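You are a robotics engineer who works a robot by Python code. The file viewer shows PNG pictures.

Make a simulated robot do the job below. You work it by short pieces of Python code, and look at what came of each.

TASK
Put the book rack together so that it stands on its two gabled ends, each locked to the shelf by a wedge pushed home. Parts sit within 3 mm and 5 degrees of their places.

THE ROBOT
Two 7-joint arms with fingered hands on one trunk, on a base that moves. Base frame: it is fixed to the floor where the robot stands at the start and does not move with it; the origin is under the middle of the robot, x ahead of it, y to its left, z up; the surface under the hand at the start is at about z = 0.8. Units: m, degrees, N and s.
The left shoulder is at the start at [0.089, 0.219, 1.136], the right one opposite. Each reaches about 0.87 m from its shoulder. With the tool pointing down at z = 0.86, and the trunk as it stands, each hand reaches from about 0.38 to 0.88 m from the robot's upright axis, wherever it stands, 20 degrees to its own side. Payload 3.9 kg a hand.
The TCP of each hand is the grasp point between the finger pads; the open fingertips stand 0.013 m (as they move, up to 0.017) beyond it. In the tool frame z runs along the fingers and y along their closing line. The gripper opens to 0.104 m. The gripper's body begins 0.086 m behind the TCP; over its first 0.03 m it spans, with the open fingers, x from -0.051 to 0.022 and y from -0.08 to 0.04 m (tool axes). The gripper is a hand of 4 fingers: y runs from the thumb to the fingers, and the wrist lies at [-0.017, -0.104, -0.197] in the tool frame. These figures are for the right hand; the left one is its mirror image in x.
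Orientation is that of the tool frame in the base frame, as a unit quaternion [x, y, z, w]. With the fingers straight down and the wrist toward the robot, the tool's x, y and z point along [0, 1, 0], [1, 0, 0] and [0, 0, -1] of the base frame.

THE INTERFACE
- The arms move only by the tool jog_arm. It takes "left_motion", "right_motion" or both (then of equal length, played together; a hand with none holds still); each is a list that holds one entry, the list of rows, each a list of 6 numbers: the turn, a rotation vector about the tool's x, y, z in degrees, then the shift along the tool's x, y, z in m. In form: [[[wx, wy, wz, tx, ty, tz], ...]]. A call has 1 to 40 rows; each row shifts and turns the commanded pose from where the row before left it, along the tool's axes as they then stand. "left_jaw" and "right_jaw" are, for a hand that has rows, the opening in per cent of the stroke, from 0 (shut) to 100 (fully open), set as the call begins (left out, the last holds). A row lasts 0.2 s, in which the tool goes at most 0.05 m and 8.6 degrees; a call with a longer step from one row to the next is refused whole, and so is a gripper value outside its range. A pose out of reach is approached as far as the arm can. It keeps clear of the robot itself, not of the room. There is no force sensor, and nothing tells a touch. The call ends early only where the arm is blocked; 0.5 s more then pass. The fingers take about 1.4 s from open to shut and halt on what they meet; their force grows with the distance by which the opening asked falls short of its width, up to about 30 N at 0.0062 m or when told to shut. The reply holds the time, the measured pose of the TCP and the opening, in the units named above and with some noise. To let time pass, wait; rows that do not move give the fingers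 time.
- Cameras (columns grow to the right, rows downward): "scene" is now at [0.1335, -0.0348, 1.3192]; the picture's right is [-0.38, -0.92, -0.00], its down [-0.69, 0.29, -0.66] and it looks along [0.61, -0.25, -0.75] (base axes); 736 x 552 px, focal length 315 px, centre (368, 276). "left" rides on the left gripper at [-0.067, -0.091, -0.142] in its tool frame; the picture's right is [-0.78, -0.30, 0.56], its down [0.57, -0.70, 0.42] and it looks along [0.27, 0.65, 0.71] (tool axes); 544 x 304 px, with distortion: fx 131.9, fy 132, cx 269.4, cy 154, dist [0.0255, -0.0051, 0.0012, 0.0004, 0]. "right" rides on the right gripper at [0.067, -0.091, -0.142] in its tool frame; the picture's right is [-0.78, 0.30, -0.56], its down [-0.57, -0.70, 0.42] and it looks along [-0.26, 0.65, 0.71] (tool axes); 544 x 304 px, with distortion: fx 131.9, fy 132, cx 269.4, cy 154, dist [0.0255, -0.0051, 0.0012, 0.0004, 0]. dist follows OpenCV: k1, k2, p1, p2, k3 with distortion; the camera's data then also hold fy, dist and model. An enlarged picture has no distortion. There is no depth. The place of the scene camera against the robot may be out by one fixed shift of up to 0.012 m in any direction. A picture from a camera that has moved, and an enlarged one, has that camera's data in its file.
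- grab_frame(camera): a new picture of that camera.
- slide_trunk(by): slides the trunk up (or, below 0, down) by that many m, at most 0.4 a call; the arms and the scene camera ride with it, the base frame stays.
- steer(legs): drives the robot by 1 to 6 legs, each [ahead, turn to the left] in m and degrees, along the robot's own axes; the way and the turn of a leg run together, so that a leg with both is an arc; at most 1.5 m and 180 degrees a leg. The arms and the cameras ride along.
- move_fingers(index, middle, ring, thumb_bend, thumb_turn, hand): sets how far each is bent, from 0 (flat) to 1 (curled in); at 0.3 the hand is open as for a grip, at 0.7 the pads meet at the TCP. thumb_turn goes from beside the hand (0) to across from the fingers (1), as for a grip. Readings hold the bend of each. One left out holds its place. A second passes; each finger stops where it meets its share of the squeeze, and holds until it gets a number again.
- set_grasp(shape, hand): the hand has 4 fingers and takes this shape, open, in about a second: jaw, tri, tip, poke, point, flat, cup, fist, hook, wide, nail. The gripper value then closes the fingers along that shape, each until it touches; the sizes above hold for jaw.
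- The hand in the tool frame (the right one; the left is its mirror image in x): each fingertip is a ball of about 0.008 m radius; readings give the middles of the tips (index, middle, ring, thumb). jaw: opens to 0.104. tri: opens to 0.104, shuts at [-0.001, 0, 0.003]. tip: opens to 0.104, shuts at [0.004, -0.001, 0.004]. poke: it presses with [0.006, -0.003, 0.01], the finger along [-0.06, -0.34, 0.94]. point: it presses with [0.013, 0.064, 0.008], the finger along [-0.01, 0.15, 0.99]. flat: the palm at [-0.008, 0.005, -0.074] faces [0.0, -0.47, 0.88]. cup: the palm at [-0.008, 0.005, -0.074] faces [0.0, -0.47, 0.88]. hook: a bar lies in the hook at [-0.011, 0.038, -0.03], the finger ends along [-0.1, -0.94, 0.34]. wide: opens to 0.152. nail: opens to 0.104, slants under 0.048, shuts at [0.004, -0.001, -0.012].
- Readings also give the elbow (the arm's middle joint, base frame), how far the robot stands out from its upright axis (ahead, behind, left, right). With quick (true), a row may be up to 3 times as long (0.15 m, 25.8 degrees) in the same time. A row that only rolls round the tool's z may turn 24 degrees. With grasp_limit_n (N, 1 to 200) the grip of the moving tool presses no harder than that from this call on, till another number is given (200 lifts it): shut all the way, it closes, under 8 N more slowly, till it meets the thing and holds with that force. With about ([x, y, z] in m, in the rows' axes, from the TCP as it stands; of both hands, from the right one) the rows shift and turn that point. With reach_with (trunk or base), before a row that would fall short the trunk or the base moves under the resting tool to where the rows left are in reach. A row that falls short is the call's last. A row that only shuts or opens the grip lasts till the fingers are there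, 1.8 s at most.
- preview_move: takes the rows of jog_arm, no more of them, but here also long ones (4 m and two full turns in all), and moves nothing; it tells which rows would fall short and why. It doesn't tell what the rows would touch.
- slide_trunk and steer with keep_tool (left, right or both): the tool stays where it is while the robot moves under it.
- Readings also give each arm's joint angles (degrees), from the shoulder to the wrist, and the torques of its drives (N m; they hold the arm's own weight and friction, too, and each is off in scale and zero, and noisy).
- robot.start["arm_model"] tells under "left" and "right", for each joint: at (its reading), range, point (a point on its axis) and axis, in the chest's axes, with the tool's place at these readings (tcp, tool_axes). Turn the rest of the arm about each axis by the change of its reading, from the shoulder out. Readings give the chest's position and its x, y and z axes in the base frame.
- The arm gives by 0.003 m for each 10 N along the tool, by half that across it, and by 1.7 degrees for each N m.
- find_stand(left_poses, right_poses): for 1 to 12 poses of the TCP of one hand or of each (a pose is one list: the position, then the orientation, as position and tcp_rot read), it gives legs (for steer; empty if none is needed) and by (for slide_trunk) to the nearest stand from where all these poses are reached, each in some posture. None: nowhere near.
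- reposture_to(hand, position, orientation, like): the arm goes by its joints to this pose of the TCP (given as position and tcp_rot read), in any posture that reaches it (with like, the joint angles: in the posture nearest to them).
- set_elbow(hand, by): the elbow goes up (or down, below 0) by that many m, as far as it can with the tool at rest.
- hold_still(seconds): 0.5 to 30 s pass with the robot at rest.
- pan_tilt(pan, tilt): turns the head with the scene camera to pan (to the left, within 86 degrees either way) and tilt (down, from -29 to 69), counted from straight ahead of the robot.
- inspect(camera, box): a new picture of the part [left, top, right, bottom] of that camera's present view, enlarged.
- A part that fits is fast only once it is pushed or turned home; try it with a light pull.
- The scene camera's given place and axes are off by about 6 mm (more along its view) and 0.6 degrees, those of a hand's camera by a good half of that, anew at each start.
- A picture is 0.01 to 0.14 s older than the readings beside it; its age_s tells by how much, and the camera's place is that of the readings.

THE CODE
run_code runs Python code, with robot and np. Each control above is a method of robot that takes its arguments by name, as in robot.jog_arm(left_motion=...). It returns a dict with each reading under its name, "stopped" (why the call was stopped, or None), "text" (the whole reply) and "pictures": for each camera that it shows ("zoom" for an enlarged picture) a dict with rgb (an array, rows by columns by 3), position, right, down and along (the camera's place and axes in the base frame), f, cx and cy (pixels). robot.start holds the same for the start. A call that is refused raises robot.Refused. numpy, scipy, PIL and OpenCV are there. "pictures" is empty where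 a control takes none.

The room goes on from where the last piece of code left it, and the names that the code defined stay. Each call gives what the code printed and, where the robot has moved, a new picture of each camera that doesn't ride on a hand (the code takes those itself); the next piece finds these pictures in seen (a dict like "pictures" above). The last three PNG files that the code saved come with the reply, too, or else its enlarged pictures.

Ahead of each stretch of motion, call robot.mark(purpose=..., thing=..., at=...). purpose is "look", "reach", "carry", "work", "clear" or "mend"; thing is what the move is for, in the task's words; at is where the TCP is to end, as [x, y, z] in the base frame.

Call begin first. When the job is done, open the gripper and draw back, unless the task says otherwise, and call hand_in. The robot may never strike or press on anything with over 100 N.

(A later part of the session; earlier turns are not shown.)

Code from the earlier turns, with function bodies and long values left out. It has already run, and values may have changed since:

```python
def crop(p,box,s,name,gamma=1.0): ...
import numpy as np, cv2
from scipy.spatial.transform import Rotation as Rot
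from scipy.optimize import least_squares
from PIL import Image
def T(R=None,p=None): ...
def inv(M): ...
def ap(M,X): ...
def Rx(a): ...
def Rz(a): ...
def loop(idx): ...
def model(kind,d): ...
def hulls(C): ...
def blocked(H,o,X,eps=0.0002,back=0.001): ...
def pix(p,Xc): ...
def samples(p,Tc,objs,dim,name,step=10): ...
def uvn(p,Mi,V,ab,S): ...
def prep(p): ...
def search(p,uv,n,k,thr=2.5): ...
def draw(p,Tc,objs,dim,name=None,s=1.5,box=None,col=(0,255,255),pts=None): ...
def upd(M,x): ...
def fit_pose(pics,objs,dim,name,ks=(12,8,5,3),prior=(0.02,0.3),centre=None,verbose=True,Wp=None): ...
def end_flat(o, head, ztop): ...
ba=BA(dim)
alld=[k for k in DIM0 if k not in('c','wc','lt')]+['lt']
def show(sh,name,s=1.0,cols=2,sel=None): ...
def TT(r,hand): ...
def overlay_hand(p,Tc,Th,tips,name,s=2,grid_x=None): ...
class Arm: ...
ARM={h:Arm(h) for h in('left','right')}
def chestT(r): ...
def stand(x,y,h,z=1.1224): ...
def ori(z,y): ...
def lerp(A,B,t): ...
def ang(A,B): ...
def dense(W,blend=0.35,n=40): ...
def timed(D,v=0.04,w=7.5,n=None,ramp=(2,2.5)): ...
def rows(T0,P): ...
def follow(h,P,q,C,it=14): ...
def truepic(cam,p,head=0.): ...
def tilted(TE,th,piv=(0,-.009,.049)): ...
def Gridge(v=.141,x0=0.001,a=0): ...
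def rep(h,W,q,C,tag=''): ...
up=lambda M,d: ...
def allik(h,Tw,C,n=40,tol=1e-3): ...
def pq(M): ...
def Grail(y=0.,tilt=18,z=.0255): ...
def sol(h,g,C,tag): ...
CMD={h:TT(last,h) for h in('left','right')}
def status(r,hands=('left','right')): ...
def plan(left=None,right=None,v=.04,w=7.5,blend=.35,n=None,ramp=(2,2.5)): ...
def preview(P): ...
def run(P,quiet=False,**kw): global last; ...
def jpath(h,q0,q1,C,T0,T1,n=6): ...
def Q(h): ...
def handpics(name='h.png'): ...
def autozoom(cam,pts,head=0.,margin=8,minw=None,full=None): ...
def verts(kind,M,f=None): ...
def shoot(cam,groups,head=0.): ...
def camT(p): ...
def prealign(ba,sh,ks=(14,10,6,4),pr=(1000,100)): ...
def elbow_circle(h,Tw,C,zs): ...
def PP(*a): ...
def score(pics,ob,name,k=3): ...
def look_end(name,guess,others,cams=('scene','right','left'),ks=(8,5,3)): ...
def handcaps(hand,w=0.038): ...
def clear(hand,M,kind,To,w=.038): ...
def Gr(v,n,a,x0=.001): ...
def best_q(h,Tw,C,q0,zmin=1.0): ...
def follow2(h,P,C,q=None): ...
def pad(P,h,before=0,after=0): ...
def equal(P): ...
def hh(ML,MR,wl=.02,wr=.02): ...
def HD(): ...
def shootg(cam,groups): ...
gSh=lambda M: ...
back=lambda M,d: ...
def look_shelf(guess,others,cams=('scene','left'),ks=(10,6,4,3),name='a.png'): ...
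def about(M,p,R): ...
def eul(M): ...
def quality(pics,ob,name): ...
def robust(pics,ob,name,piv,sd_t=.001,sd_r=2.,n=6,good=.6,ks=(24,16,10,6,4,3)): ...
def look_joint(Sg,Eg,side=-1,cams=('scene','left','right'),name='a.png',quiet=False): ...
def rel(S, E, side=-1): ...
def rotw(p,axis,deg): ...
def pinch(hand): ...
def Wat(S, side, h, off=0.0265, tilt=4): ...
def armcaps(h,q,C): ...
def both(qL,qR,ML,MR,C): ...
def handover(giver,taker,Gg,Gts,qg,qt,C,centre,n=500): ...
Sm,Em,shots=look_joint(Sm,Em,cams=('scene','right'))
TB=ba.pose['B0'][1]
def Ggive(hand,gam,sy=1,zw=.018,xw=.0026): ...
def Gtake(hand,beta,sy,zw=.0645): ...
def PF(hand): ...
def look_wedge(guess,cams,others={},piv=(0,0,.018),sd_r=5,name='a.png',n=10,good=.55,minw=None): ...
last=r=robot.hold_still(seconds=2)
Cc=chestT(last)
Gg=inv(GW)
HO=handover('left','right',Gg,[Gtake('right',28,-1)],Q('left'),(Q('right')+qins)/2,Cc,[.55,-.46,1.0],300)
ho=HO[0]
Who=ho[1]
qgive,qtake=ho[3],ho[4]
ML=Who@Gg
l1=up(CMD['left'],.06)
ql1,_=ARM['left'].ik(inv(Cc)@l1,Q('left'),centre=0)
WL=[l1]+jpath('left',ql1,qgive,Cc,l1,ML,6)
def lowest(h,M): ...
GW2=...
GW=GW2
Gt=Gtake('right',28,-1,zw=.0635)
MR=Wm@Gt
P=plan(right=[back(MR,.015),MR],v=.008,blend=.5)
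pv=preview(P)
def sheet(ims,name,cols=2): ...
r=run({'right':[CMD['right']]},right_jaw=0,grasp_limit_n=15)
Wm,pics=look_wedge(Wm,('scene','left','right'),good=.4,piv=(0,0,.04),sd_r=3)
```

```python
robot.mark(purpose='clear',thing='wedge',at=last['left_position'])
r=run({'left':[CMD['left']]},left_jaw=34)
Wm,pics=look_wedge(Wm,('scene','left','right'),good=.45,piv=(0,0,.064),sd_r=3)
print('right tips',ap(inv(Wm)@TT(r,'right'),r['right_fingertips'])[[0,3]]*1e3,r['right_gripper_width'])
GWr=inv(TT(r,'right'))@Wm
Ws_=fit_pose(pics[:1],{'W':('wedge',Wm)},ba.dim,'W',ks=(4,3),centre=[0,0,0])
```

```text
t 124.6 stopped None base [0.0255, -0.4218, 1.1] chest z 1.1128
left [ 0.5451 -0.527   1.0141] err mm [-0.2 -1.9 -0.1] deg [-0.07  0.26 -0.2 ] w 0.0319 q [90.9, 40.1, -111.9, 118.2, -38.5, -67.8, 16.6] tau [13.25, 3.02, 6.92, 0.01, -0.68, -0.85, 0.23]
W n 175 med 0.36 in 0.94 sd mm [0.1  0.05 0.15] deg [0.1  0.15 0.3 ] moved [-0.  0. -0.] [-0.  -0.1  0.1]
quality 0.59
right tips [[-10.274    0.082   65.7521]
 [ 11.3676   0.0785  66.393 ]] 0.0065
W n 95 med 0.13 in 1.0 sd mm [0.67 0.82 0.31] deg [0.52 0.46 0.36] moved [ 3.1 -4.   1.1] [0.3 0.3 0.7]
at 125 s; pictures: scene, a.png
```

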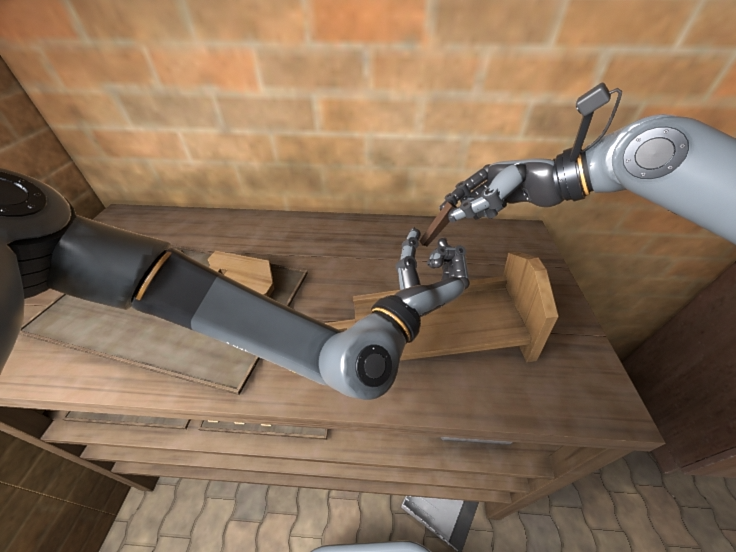

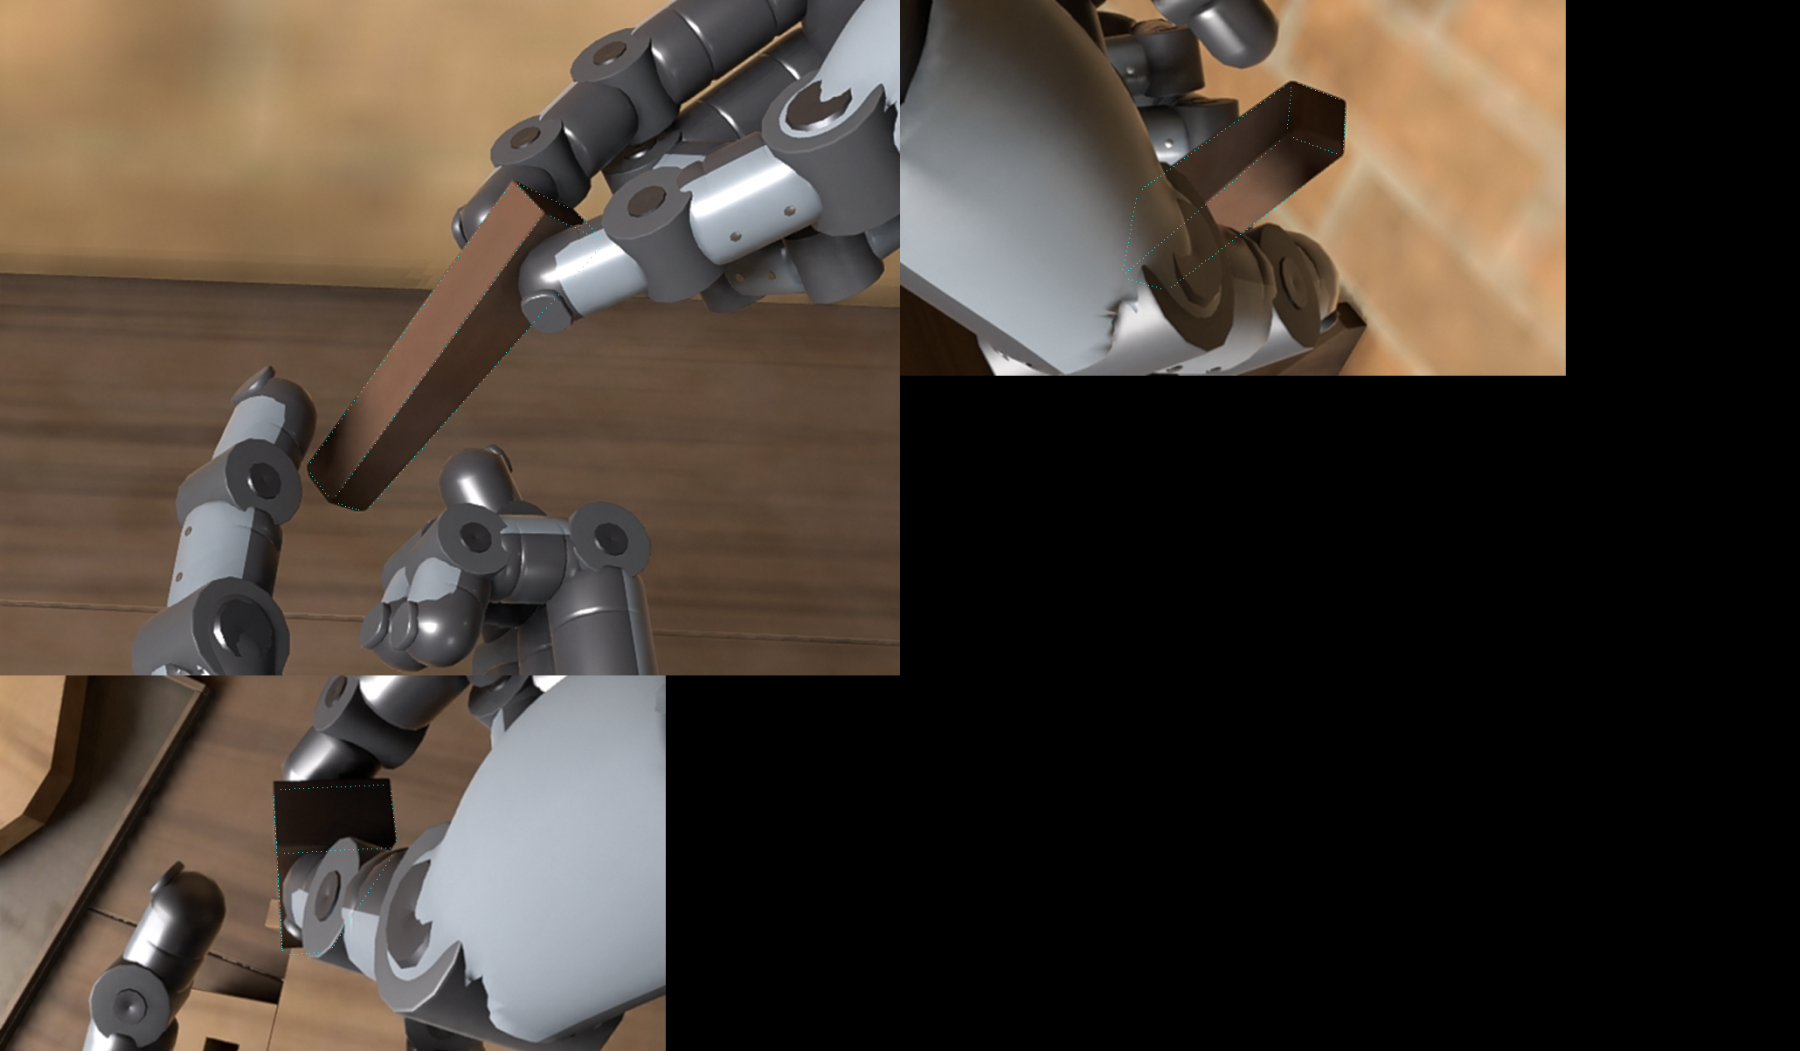

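```python
ba.pose['W1h']=('wedge',Wm); new=[ba.add(c,[p],{'W':'W1h'},HD()) for c,(p,_) in zip(('scene','left','right'),pics)]
ba.match(5,new); ba.solve(fs=1.5,dims=alld,verbose=False); ba.match(3,new); ba.solve(fs=.8,dims=alld,verbose=False)
Wm=ba.pose['W1h'][1]; GWr=inv(TT(last,'right'))@Wm; print(ap(inv(GWr),last['right_fingertips'])[[0,3]]*1e3,[np.round(s_['dx'][:3]*1e3,2) for s_ in new]); TB=ba.pose['B0'][1]; zt=ba.pose['S0'][1][2,3]
def Wat(S,side,h,off=.0265,tilt=4,flip=False):
    return S@T(Rx(-side*tilt)@(Rz(180) if flip else np.eye(3)),[0,side*(.15+off),.0175+h])
flip=(Wm[0,0]*Sm[0,0]<0); print(flip)
MR=Wat(Sm,-1,.012,off=.0275,flip=flip)@inv(GWr)
r1=T(None,.03*Wm[:3,2])@CMD['right']
r2=T(lerp(r1,MR,.75)[:3,:3],[.535,-.745,1.08])
Cc=chestT(last)
RpB=Rz(15)@ori([0,0,-1],[1,0,0]); preB=T(RpB,ap(TB,[-.055,.009,.011])+[0,0,.05])
l1=T(None,[-.0,.05,.02])@CMD['left']; ql1,_=ARM['left'].ik(inv(Cc)@l1,Q('left'),centre=0)
def elbow_q(h,Tw,C,q0,z):
    def f(q):
        F,P,_=ARM[h].fk(q,True);F=C@F
        return np.r_[F[:3,3]-Tw[:3,3],.25*Rot.from_matrix(F[:3,:3]@Tw[:3,:3].T).as_rotvec(),ap(C,P[3])[2]-z]
    return least_squares(f,q0).x
ql2=elbow_q('left',preB,Cc,np.array([50,55,-60,100,30,-85,70.]),1.05); print(ql2)
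WL=[l1]+[up(w,.03*np.sin(np.pi*(i+1)/6)) for i,w in enumerate(jpath('left',ql1,ql2,Cc,l1,preB,6))]
PL=plan(left=WL,blend=.6); PR=plan(right=[r1,r2,T(None,[0,-.006,.04])@MR,MR],v=.025,blend=.6,ramp=(2,4))
P={**PL,**PR}; pad(P,'left',before=2); equal(P)
def wclear(M,kind,To):
    X=ap(inv(To)@M,[[0,0,z] for z in np.linspace(0.004,.07,8)]); return min(((X@eq[:,:3].T+eq[:,3]).max(1)-.008).min() for eq in hulls(model(kind,ba.dim)[2]))
print('wedge-end',[round(1e3*wclear(b@GWr,'end',Em)) for b in P['right']]); print('hand-end',[round(1e3*clear('right',b,'end',Em,.012)) for b in P['right']])
print('hh',[round(1e3*hh(a,b)) for a,b in zip(P['left'],P['right'])][:12]); print('left',[round(1e3*min(clear('left',b,'end',TB,.012),clear('left',b,'shelf',Sm,.012),clear('left',b,'end',Em,.012))) for b in P['left']])
pv=preview(P)
```

```text
[[-10.3782   0.0766  65.8843]
 [ 11.2629   0.0451  66.5429]] [array([0.01, 0.03, 0.02]), array([0.01, 0.06, 0.  ]), array([ 0.02,  0.02, -0.01])]
True
[ 22.0886  75.4002 -25.607  116.7421  46.5868 -70.3291  57.5124]
wedge-end [110, 104, 91, 77, 59, 46, 41, 33, 16, 18, 17, 13, 9, 5, 2, 2, 2, 2, 2, 2, 2, 2, 2, 2, 2, 2, 2, 2, 2, 2, 2]
hand-end [78, 83, 81, 76, 74, 72, 71, 67, 53, 43, 27, 18, 12, 8, 5, 4, 4, 4, 4, 4, 4, 4, 4, 4, 4, 4, 4, 4, 4, 4, 4]
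hh [12, 29, 49, 85, 119, 152, 186, 224, 258, 282, 276, 285]
left [21, 21, 12, 34, 43, 50, 56, 56, 65, 70, 65, 71, 78, 90, 99, 97, 106, 117, 128, 121, 121, 109, 98, 86, 86, 75, 65, 55, 46, 40, 38]
{'left': 31, 'right': 31} every row is in reach
left fingertips at the last pose, as now bent (base frame): [[0.631, -0.06, 0.884], [0.599, -0.048, 0.935], [0.591, -0.03, 0.943], [0.579, -0.065, 0.886]]
right fingertips at the last pose, as now bent (base frame): [[0.539, -0.726, 0.943], [0.519, -0.763, 0.992], [0.509, -0.781, 0.991], [0.517, -0.727, 0.943]]
at 125 s; pictures: scene
```

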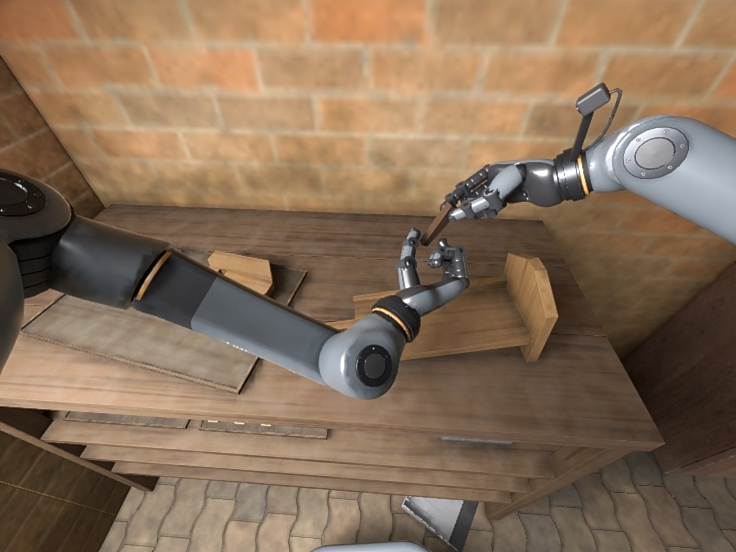

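```python
r2=T(r2[:3,:3],[.535,-.75,1.095]); l1=T(None,[0,.05,.035])@CMD['left']
WL=[l1]+[up(w,.03*np.sin(np.pi*(i+1)/6)) for i,w in enumerate(jpath('left',ql1,ql2,Cc,l1,preB,6))]
PL=plan(left=WL,blend=.6); PR=plan(right=[r1,r2,T(None,[0,-.008,.04])@MR,MR],v=.02,blend=.6,ramp=(2,5))
P={**PL,**PR}; pad(P,'left',before=2); equal(P)
robot.mark(purpose='carry',thing='wedge',at=[float(x) for x in MR[:3,3]])
r=run(P,left_jaw=0)
hp=handpics()
def look_slot(Sg,Eg,Wg,side,hand,cams,name='a.png'):
    ten=verts('shelf',Sg,lambda V:V[:,1]*side>.14); low=verts('end',Eg,lambda V:V[:,2]<.07)
    shots={c:shootg(c,[np.r_[ten,verts('wedge',Wg)],verts('end',Eg)]) for c in cams}; pics=PP(*shots.items())
    ob={'S':('shelf',Sg),'E':('end',Eg),'W':('wedge',Wg)}
    sheet([draw(p,Tc,ob,ba.dim,None,1.6 if p['rgb'].shape[1]<600 else 1.18) for p,Tc in pics],name); return pics,ob
Wg=TT(last,'right')@GWr
pics,ob=look_slot(Sm,Em,Wg,-1,'right',('right','scene'))
D=inv(Sm)@Wg; print('tip in shelf frame',D[:3,3]*1e3,eul(D@T(Rz(180))))
```

```text
t 131.1 stopped None base [0.0255, -0.4218, 1.1] chest z 1.1129
left [ 0.6066 -0.0561  0.8904] err mm [0.9 0.4 0.3] deg [-0.3  -0.2  -0.05] w 0.0005 q [70.2, 95.0, -86.0, 119.5, 53.6, -49.7, 73.6] tau [11.41, 5.67, 8.24, -1.41, -1.3, 0.1, 0.24]
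right [ 0.528  -0.7303  0.9444] err mm [ 0.6  0.7 -0.4] deg [-0.03  0.37  0.39] w 0.0065 q [7.6, 132.3, -24.0, 136.2, 82.7, -19.7, 86.6] tau [11.6, 10.12, 5.47, -4.74, -0.97, 0.5, 0.15]
tip in shelf frame [   0.1892 -176.7668   29.2077] [3.99 0.33 0.42]
at 131 s; pictures: scene, h.png, a.png
```

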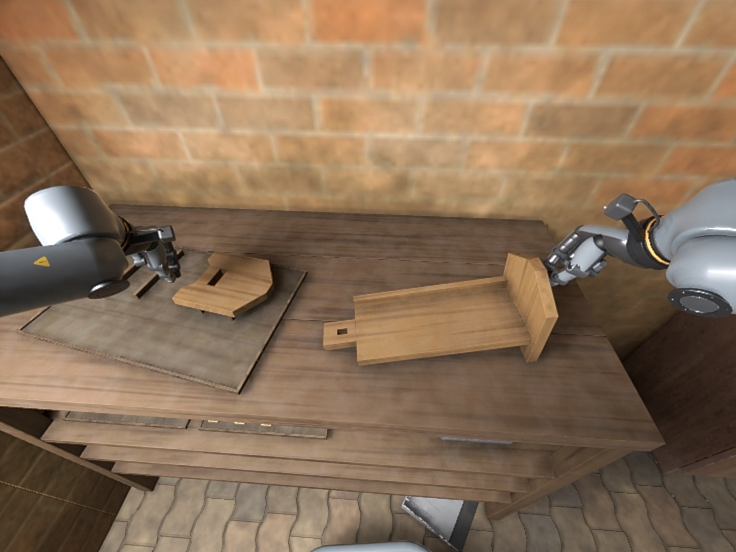

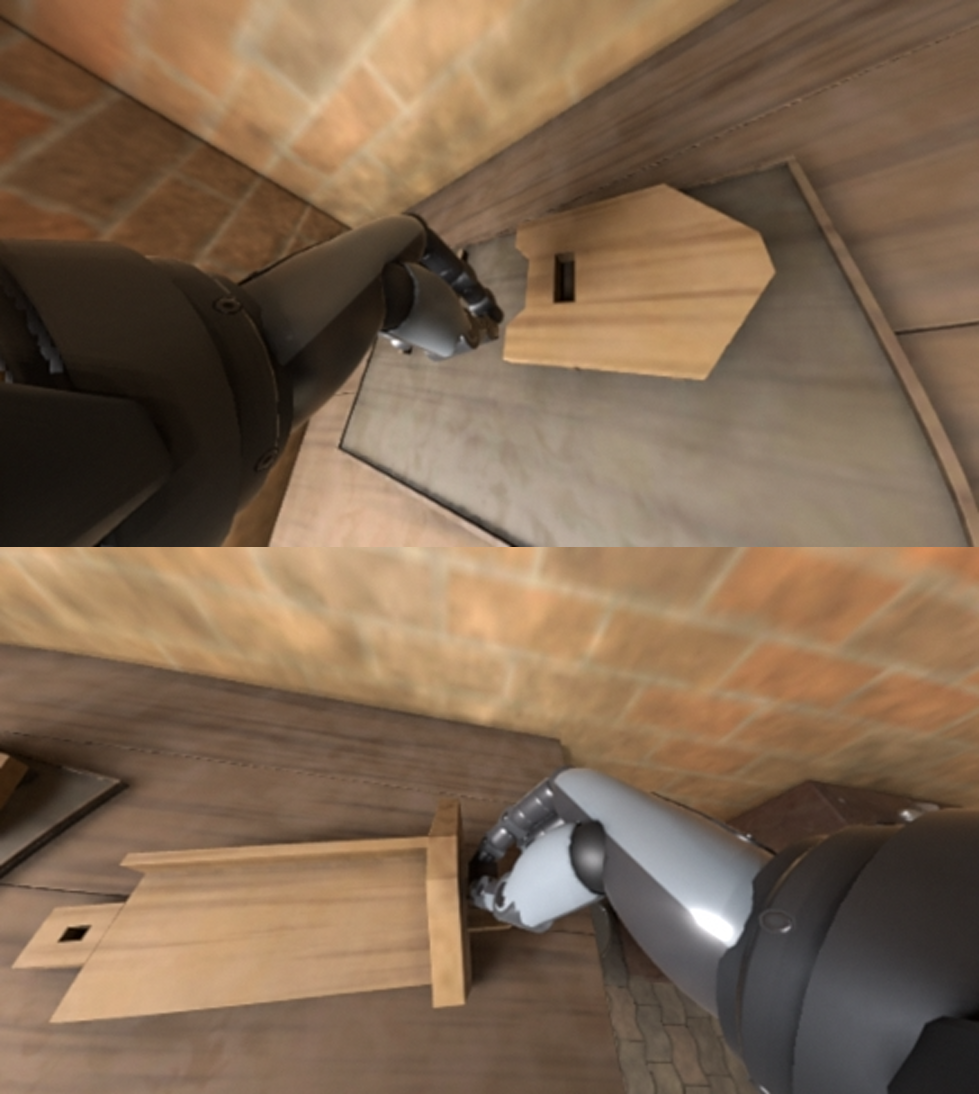

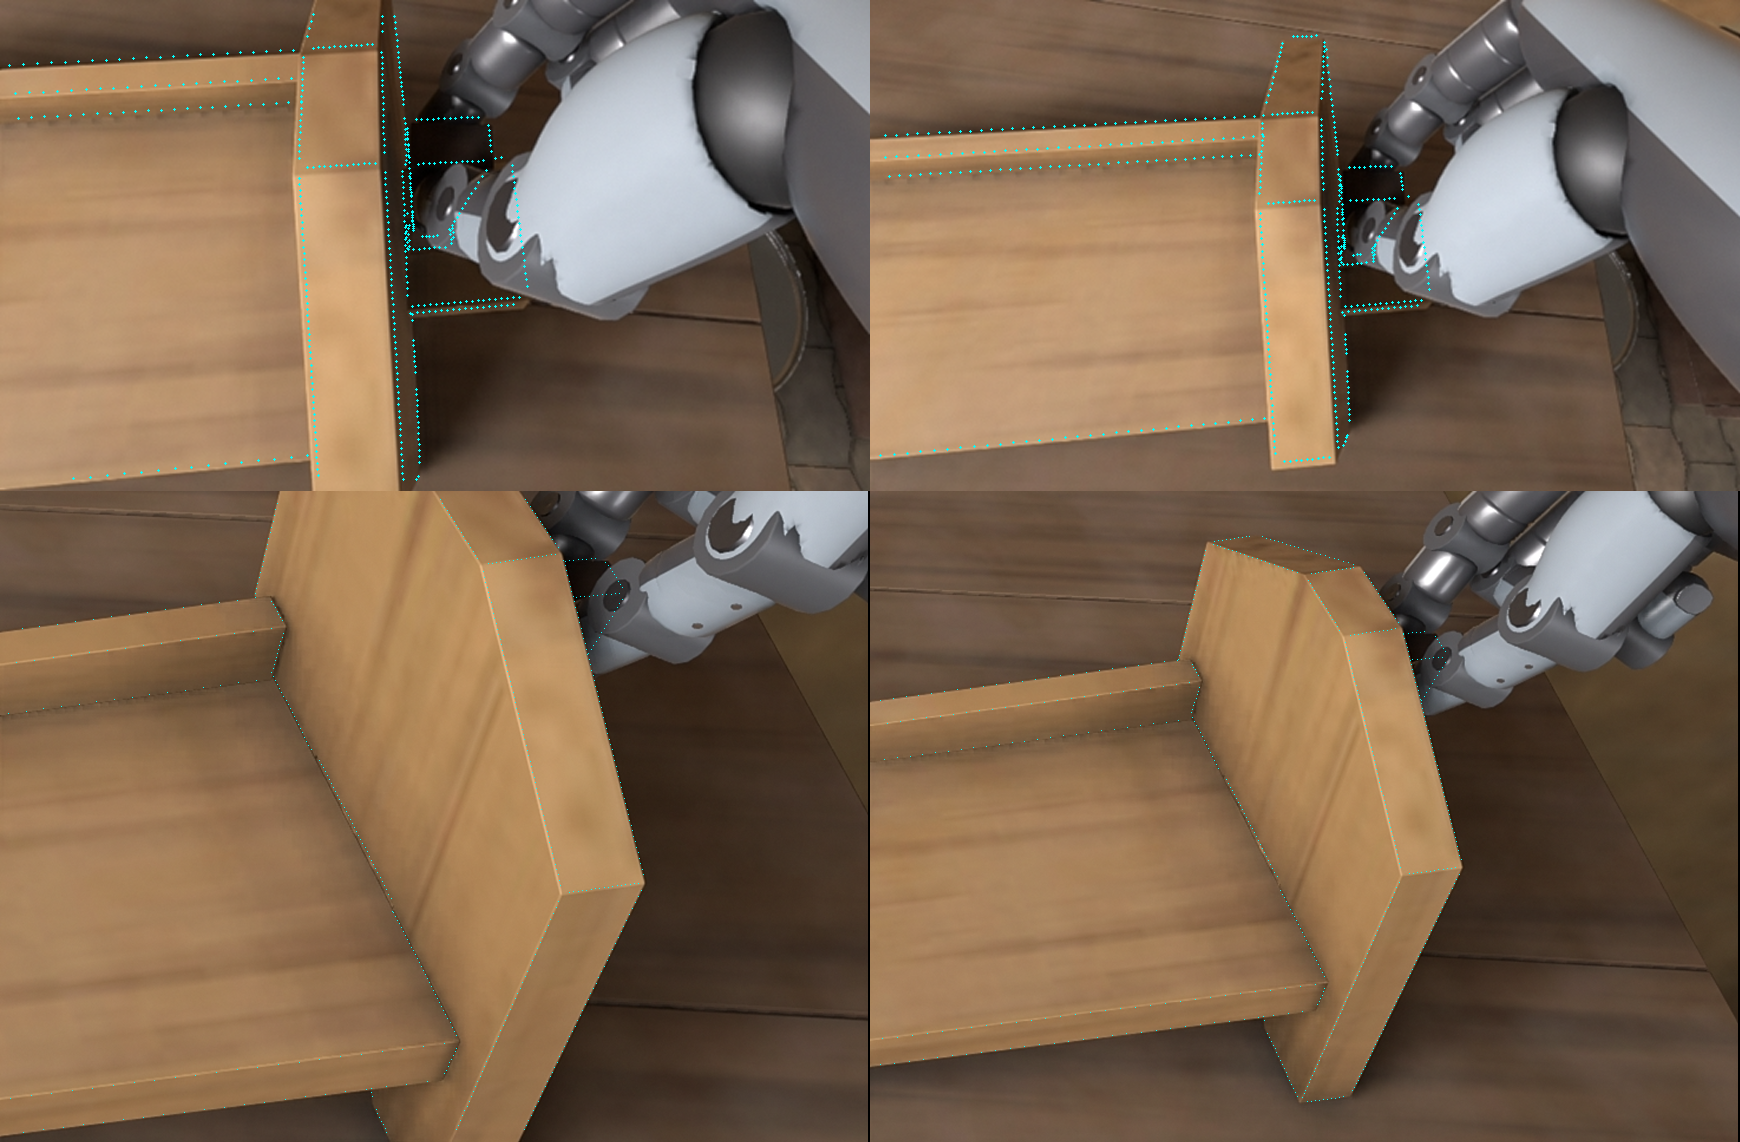

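```python
zr=[pics[0][0],pics[1][0]]+shootg('right',[verts('shelf',Sm,lambda V:V[:,1]>.1)]); zs=[pics[2][0],pics[3][0]]+shootg('scene',[verts('shelf',Sm,lambda V:V[:,1]>.1)])
ba.pose['S3']=('shelf',Sm); ba.pose['A3']=('end',Em)
new=[ba.add('right',zr,{'S':'S3','A':'A3'},HD()),ba.add('scene',zs,{'S':'S3','A':'A3'},HD())]
prealign(ba,new[0],(8,6,4)); ba.match(3,new); ba.solve(fs=2,dims=alld,verbose=False); ba.match(3,new); ba.solve(fs=.8,dims=alld,verbose=False)
print([np.round(np.r_[sh['dx'][:3]*1e3,np.degrees(sh['dx'][3:])],2) for sh in new],{c:np.round(np.r_[v[:3]*1e3,np.degrees(v[3:])],2) for c,v in ba.cam.items()})
Sm=ba.pose['S3'][1]; Em=ba.pose['A3'][1]; rel(Sm,Em)
Wg=TT(last,'right')@GWr; D=inv(Sm)@Wg; print('tip in shelf frame',D[:3,3]*1e3,eul(D@T(Rz(180))))
ob={'S':('shelf',Sm),'E':('end',Em),'W':('wedge',Wg)}
z=autozoom('right',verts('wedge',Wg),HD(),minw=70); z['rgb']=((z['rgb']/255.)**.55*255).astype(np.uint8)
draw(z,ba.camtrue('right',z,dx=new[0]['dx']),ob,ba.dim,'a.png',2.5); crop(z,[0,0,544,z['rgb'].shape[0]],2.5,'b.png')
```

```text
right [ 1.7 -1.3  0.4] [ 0.07 -0.25  0.02] 0.34299934203408144
[array([-0.02, -0.1 , -0.14,  0.02, -0.03,  0.02]), array([ 0.05,  0.13,  0.11, -0.06,  0.02,  0.  ])] {'scene': array([-0.94,  3.04,  5.66, -0.15, -0.19, -0.32]), 'left': array([-0.13,  1.9 , -1.4 , -0.29,  0.12,  0.02]), 'right': array([-2.37, -2.07,  4.49, -0.05, -0.07, -0.1 ])}
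tip mm [  0.23 -52.98  -1.28] axis at mid mortise [ 0.21  0.   -0.55] shelf vs end pitch,roll,yaw [ 0.79 -0.23  0.02] | end [-8.   -0.14  2.36] feet [0.39 0.44] shelf [-7.2  -0.36  2.4 ] shoulder gap [-0.    0.05]
tip in shelf frame [   1.3946 -176.7553   29.2903] [4.09 0.03 0.52]
at 131 s; pictures: a.png, b.png
```

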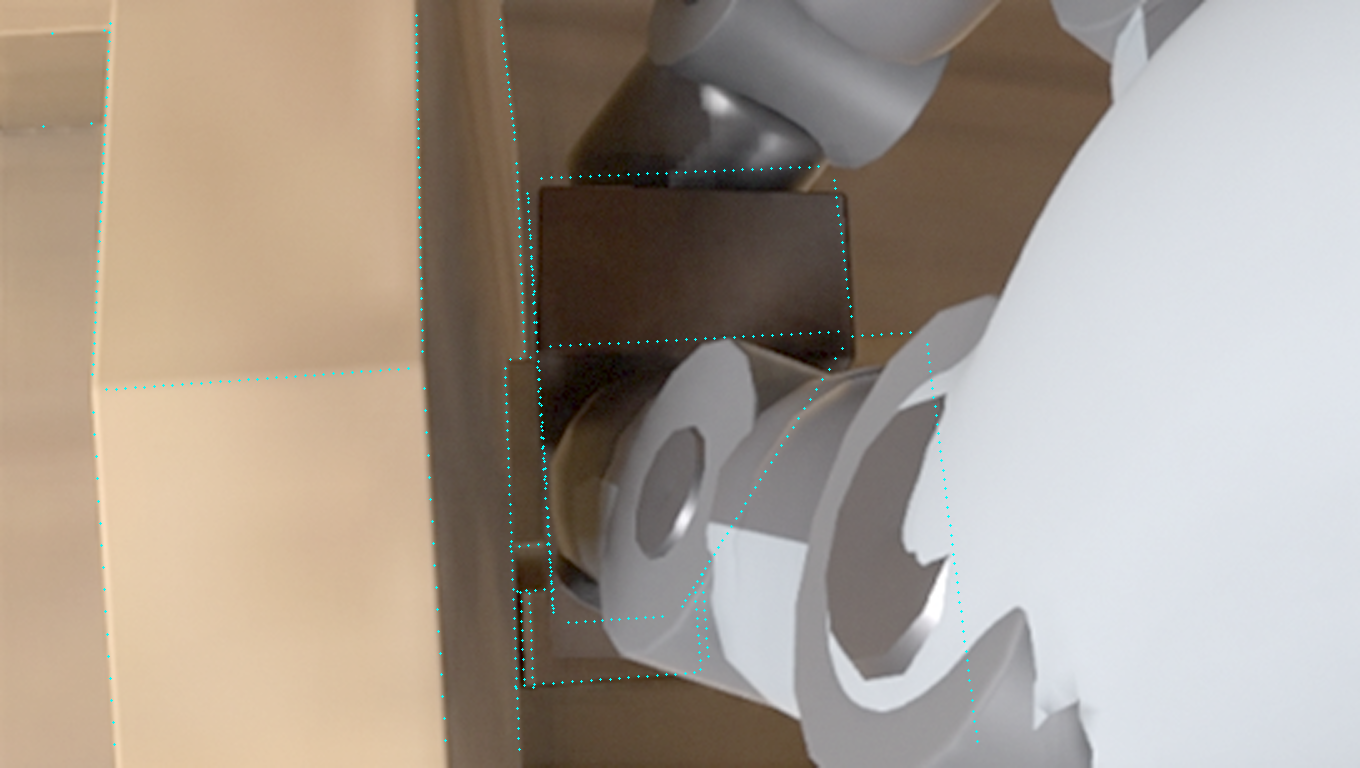

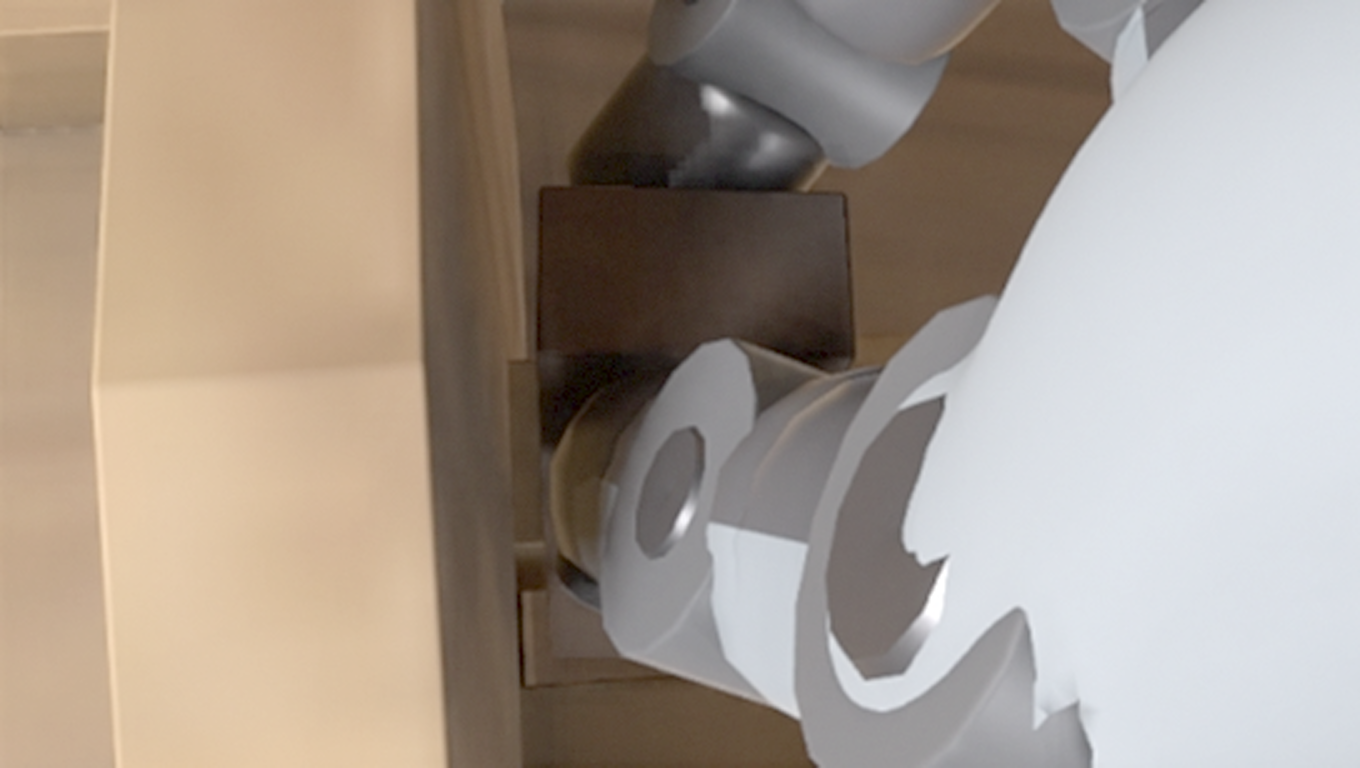

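```python
print(last['right_fingertips'])
zz=autozoom('right',ap(Wg,[[0,0,0],[0,0,.04]]),HD(),minw=45); zz2=dict(zz); zz2['rgb']=((zz['rgb']/255.)**.45*255).astype(np.uint8)
crop(zz2,[0,0,544,zz['rgb'].shape[0]],2.5,'b.png')
Tc=ba.camtrue('right',z,dx=new[0]['dx']); V=model('wedge',ba.dim)[0]
print(np.round(pix(z,ap(inv(Tc)@Wg,V))*2.5))
zsc=autozoom('scene',ap(Wg,[[0,0,.07]]),HD(),minw=60,margin=12); zsc['rgb']=((zsc['rgb']/255.)**.55*255).astype(np.uint8); draw(zsc,ba.camtrue('scene',zsc,HD()),ob,ba.dim,'c.png',1.5);
```

```text
[[0.008, 0.0084, 0.0034], [-0.0109, -0.0015, -0.0567], [-0.0302, -0.0048, -0.0638], [0.0003, -0.012, 0.0027]]
[[527. 179.]
 [536. 347.]
 [853. 331.]
 [833. 166.]
 [547. 494.]
 [554. 624.]
 [676. 616.]
 [666. 487.]]
at 131 s; pictures: b.png, c.png
```

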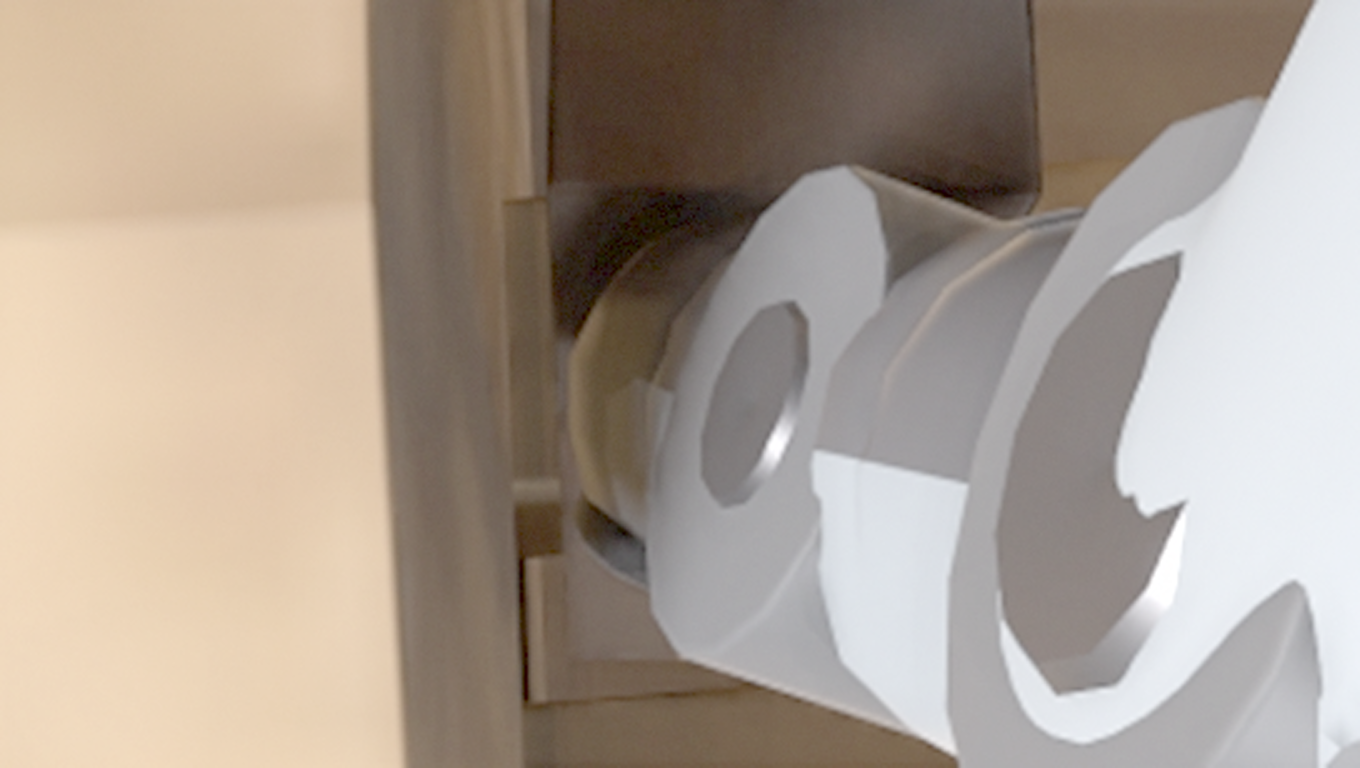

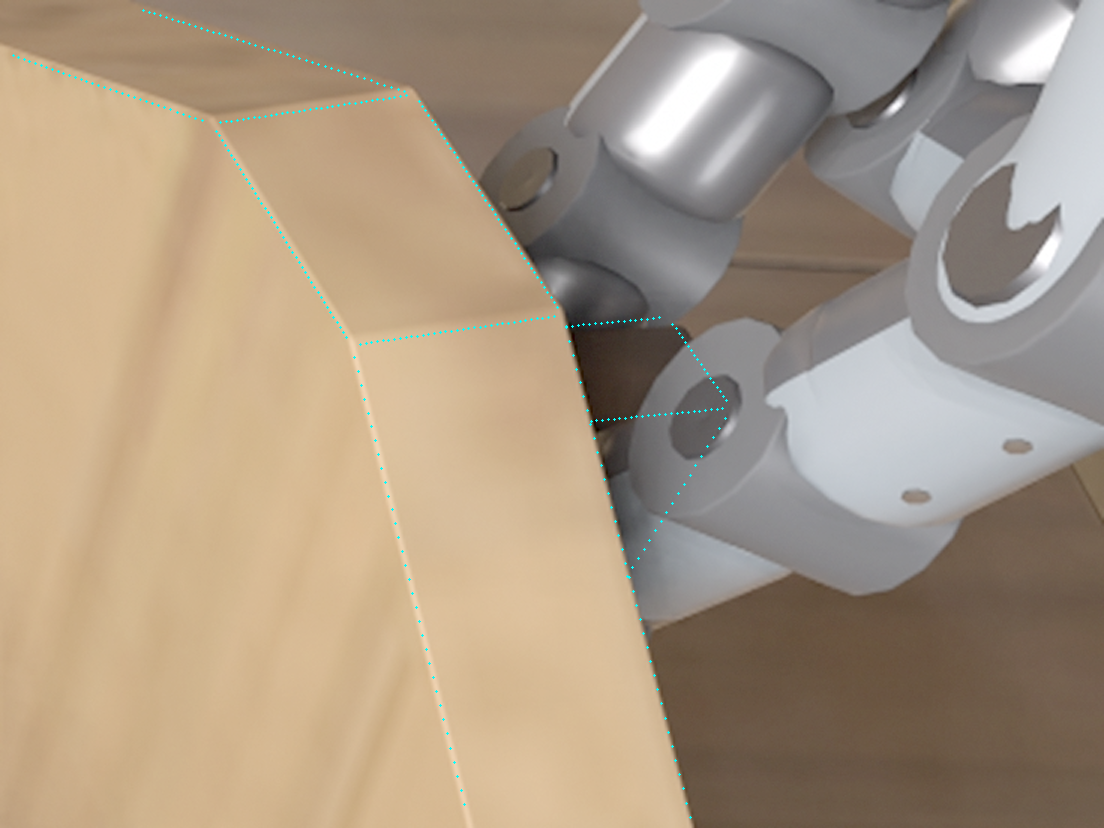

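```python
def pnp(obs,M0,piv,prior=(.002,.1)):
    C=T(None,piv)
    def f(x):
        M=upd(M0@C,x)@inv(C); r=[]
        for p,Tc,X,uv,sd in obs: r+=list((pix(p,ap(inv(Tc)@M,[X]))[0]-uv)/sd)
        return np.r_[r,x[:3]/prior[0],x[3:]/prior[1]]
    o=least_squares(f,np.zeros(6),x_scale=1e-3); print('res',np.round(o.fun[:-6],1),'x',np.round(o.x[:3]*1e3,2),np.round(np.degrees(o.x[3:]),2)); return upd(M0@C,o.x)@inv(C)
Tsc=ba.camtrue('scene',zsc,HD(),dx=new[1]['dx'])
obs=[(z,Tc,V[0],np.array([539,186])/2.5,.7),(z,Tc,V[1],np.array([536,353])/2.5,.8),(z,Tc,V[2],np.array([856,360])/2.5,.8),(z,Tc,V[3],np.array([847,193])/2.5,.7),
     (zz,Tc,V[5],np.array([569,659])/2.5,1.2),(zsc,Tsc,V[3],np.array([681,324])/1.5,2.)]
Wn=pnp(obs,Wg,[0,0,.066])
D=inv(Sm)@Wn; print('tip in shelf frame',D[:3,3]*1e3,eul(D@T(Rz(180))))
draw(z,Tc,dict(ob,W=('wedge',Wn)),ba.dim,'a.png',2.5);
```

```text
res [-0.   0.1  0.1  0.  -0.1 -0.7 -0.3  0.3 -0.  -0.1  0.8  0.5] x [1.48 0.3  0.04] [-0.27 -1.71 -3.97]
tip in shelf frame [  -2.047  -176.7147   29.3649] [ 4.35  1.88 -3.39]
at 131 s; pictures: a.png
```

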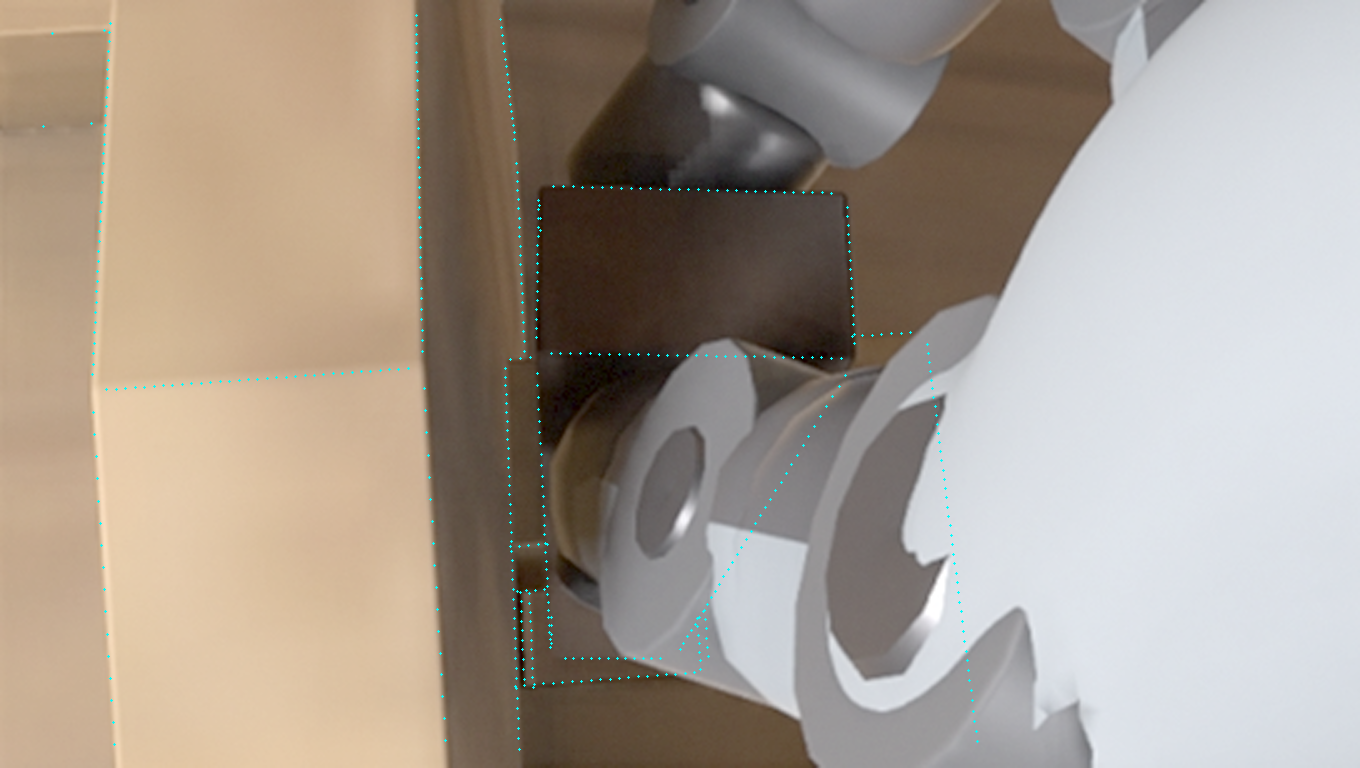

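```python
GWr=inv(TT(last,'right'))@Wn
def Waxis(S,side,h,flip): return Wat(S,side,h,off=.0269+h*.07,flip=flip)
corr=CMD['right']@inv(TT(last,'right'))
Wp=[corr@Waxis(Sm,-1,h,True)@inv(GWr) for h in (.006,.001,-.006,-.035)]
robot.mark(purpose='work',thing='wedge into right tenon',at=[float(x) for x in Wp[-1][:3,3]])
P=plan(right=Wp,v=.005,w=2,blend=.4); pv=preview(P)
r=run(P); print(r['right_fingertips'])
def slot_view(hand,Sm,Em,Wg,name='a.png',gamma=.55,minw=70):
    z=autozoom(hand,verts('wedge',Wg),HD(),minw=minw); z['rgb']=((z['rgb']/255.)**gamma*255).astype(np.uint8)
    Tc=ba.camtrue(hand,z,HD()); draw(z,Tc,{'S':('shelf',Sm),'E':('end',Em),'W':('wedge',Wg)},ba.dim,name,2.5 if hand!='scene' else 1.5); return z,Tc
Wg=TT(last,'right')@GWr; z,Tc=slot_view('right',Sm,Em,Wg); D=inv(Sm)@Wg; print('tip in shelf frame',D[:3,3]*1e3,eul(D@T(Rz(180))))
```

```text
{'right': 13} every row is in reach
right fingertips at the last pose, as now bent (base frame): [[0.54, -0.728, 0.896], [0.521, -0.766, 0.945], [0.512, -0.784, 0.944], [0.517, -0.729, 0.897]]
t 134.0 stopped None base [0.0255, -0.4218, 1.1] chest z 1.1129
right [ 0.5272 -0.7329  0.8986] err mm [-1.1  1.2  0.5] deg [0.15 0.45 0.23] w 0.0051 q [4.9, 121.6, -29.4, 134.1, 61.9, -19.5, 93.0] tau [12.86, 11.08, 5.9, -2.51, -1.02, 0.57, 0.16]
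[[0.0073, 0.0098, 0.0043], [-0.0109, -0.0015, -0.0567], [-0.0302, -0.0048, -0.0638], [0.0003, -0.0114, 0.0028]]
tip in shelf frame [  -1.4442 -173.8111  -16.4819] [ 4.18  0.1  -0.15]
at 134 s; pictures: scene, a.png
```

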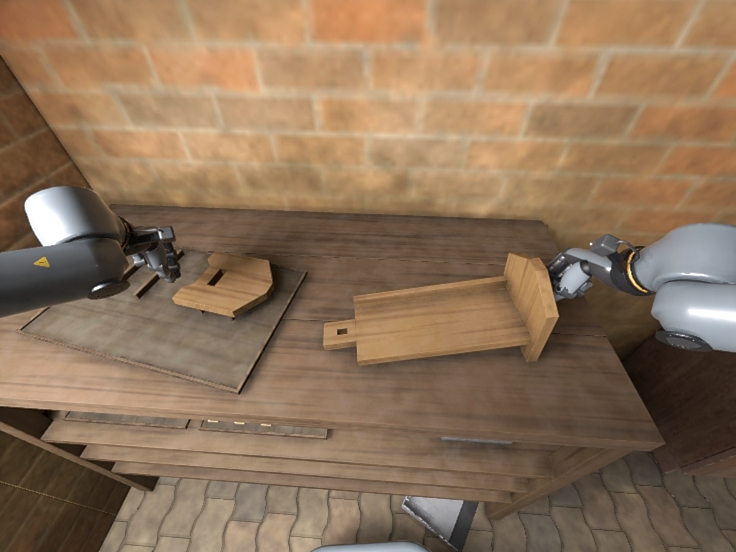

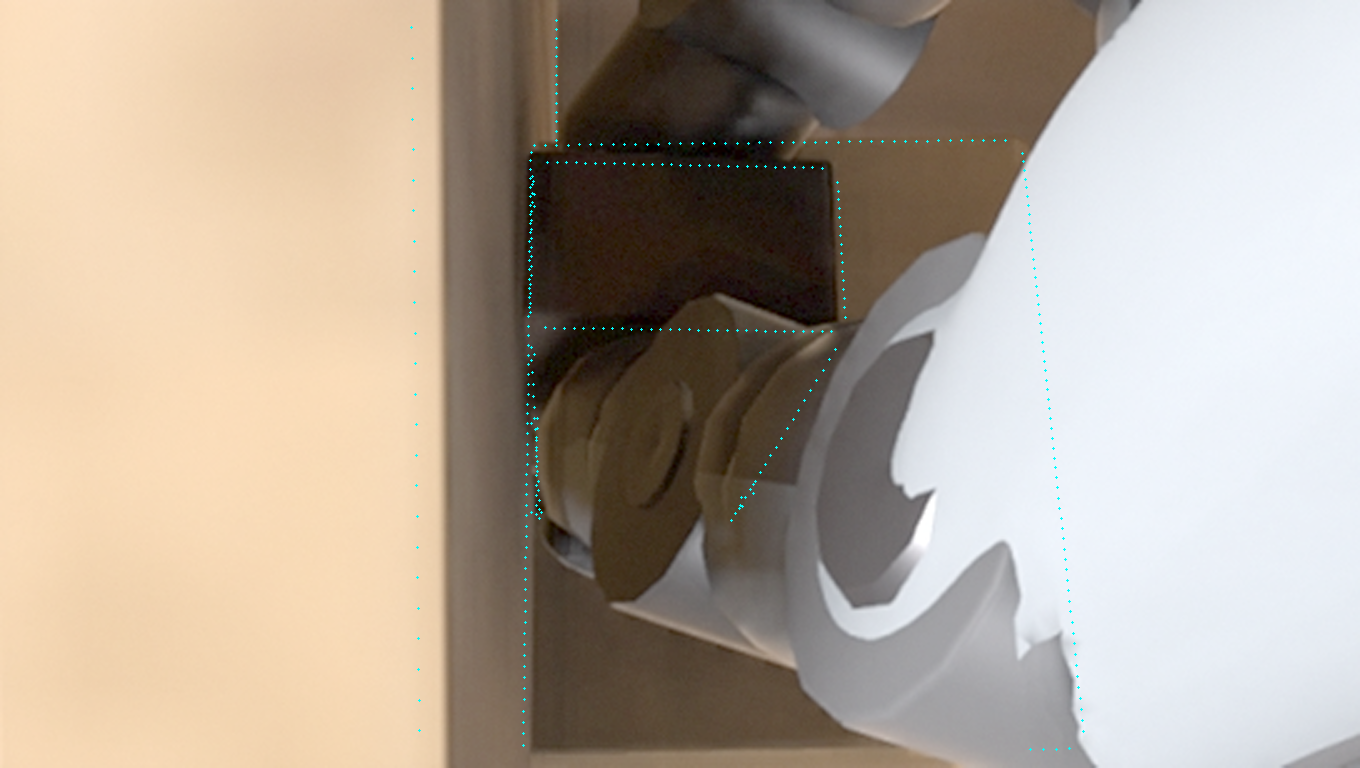

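```python
axis=-Waxis(Sm,-1,0,True)[:3,2]; tau0=np.array(last['right_joint torques']); Mb=TT(last,'right'); Cb=CMD['right'].copy()
tgt=T(None,.0225*axis+.0005*Sm[:3,0])@CMD['right']
robot.mark(purpose='work',thing='wedge pushed home in right tenon',at=[float(x) for x in tgt[:3,3]])
r=run(plan(right=[tgt],v=.0035,ramp=(1,3)),right_jaw=0,grasp_limit_n=30)
def force(hand,tau0):
    Cc=chestT(last);F,Pj,A=ARM[hand].fk(Q(hand),True);J=np.cross(A,F[:3,3]-Pj);w=np.array([1,1,1,1,3,3,3])
    return Cc[:3,:3]@np.linalg.lstsq(J*w[:,None],(np.array(last[hand+'_joint torques'])-tau0)*w,rcond=None)[0]
print('moved',(TT(r,'right')[:3,3]-Mb[:3,3])@axis*1e3,'force on world ~',force('right',tau0),r['right_fingertips'])
Wg=TT(last,'right')@GWr; z,Tc=slot_view('right',Sm,Em,Wg); D=inv(Sm)@Wg; print('tip in shelf frame',D[:3,3]*1e3,eul(D@T(Rz(180))))
pics=PP(('scene',shootg('scene',[verts('end',Em),verts('shelf',Sm,lambda V:V[:,1]>.1)]))); sheet([draw(p,Tc_,{'S':('shelf',Sm),'E':('end',Em)},ba.dim,None,1) for p,Tc_ in pics],'b.png')
```

```text
t 135.9 stopped None base [0.0255, -0.4218, 1.1] chest z 1.1127
right [ 0.5285 -0.7354  0.8811] err mm [-0.4 -0.1  5.5] deg [ 0.14 -0.1   0.11] w 0.0052 q [3.9, 117.1, -30.5, 132.7, 56.0, -20.7, 94.7] tau [5.46, 10.34, 3.48, -1.24, -0.34, -0.27, -0.3]
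moved 17.619674464807904 force on world ~ [ -1.6025   0.6223 -11.1547] [[0.0069, 0.008, 0.0041], [-0.0109, -0.0015, -0.0567], [-0.0302, -0.0048, -0.0638], [-0.0022, -0.0115, 0.0022]]
tip in shelf frame [   0.3378 -174.1873  -34.181 ] [ 4.14 -0.45 -0.33]
at 136 s; pictures: scene, a.png, b.png
```

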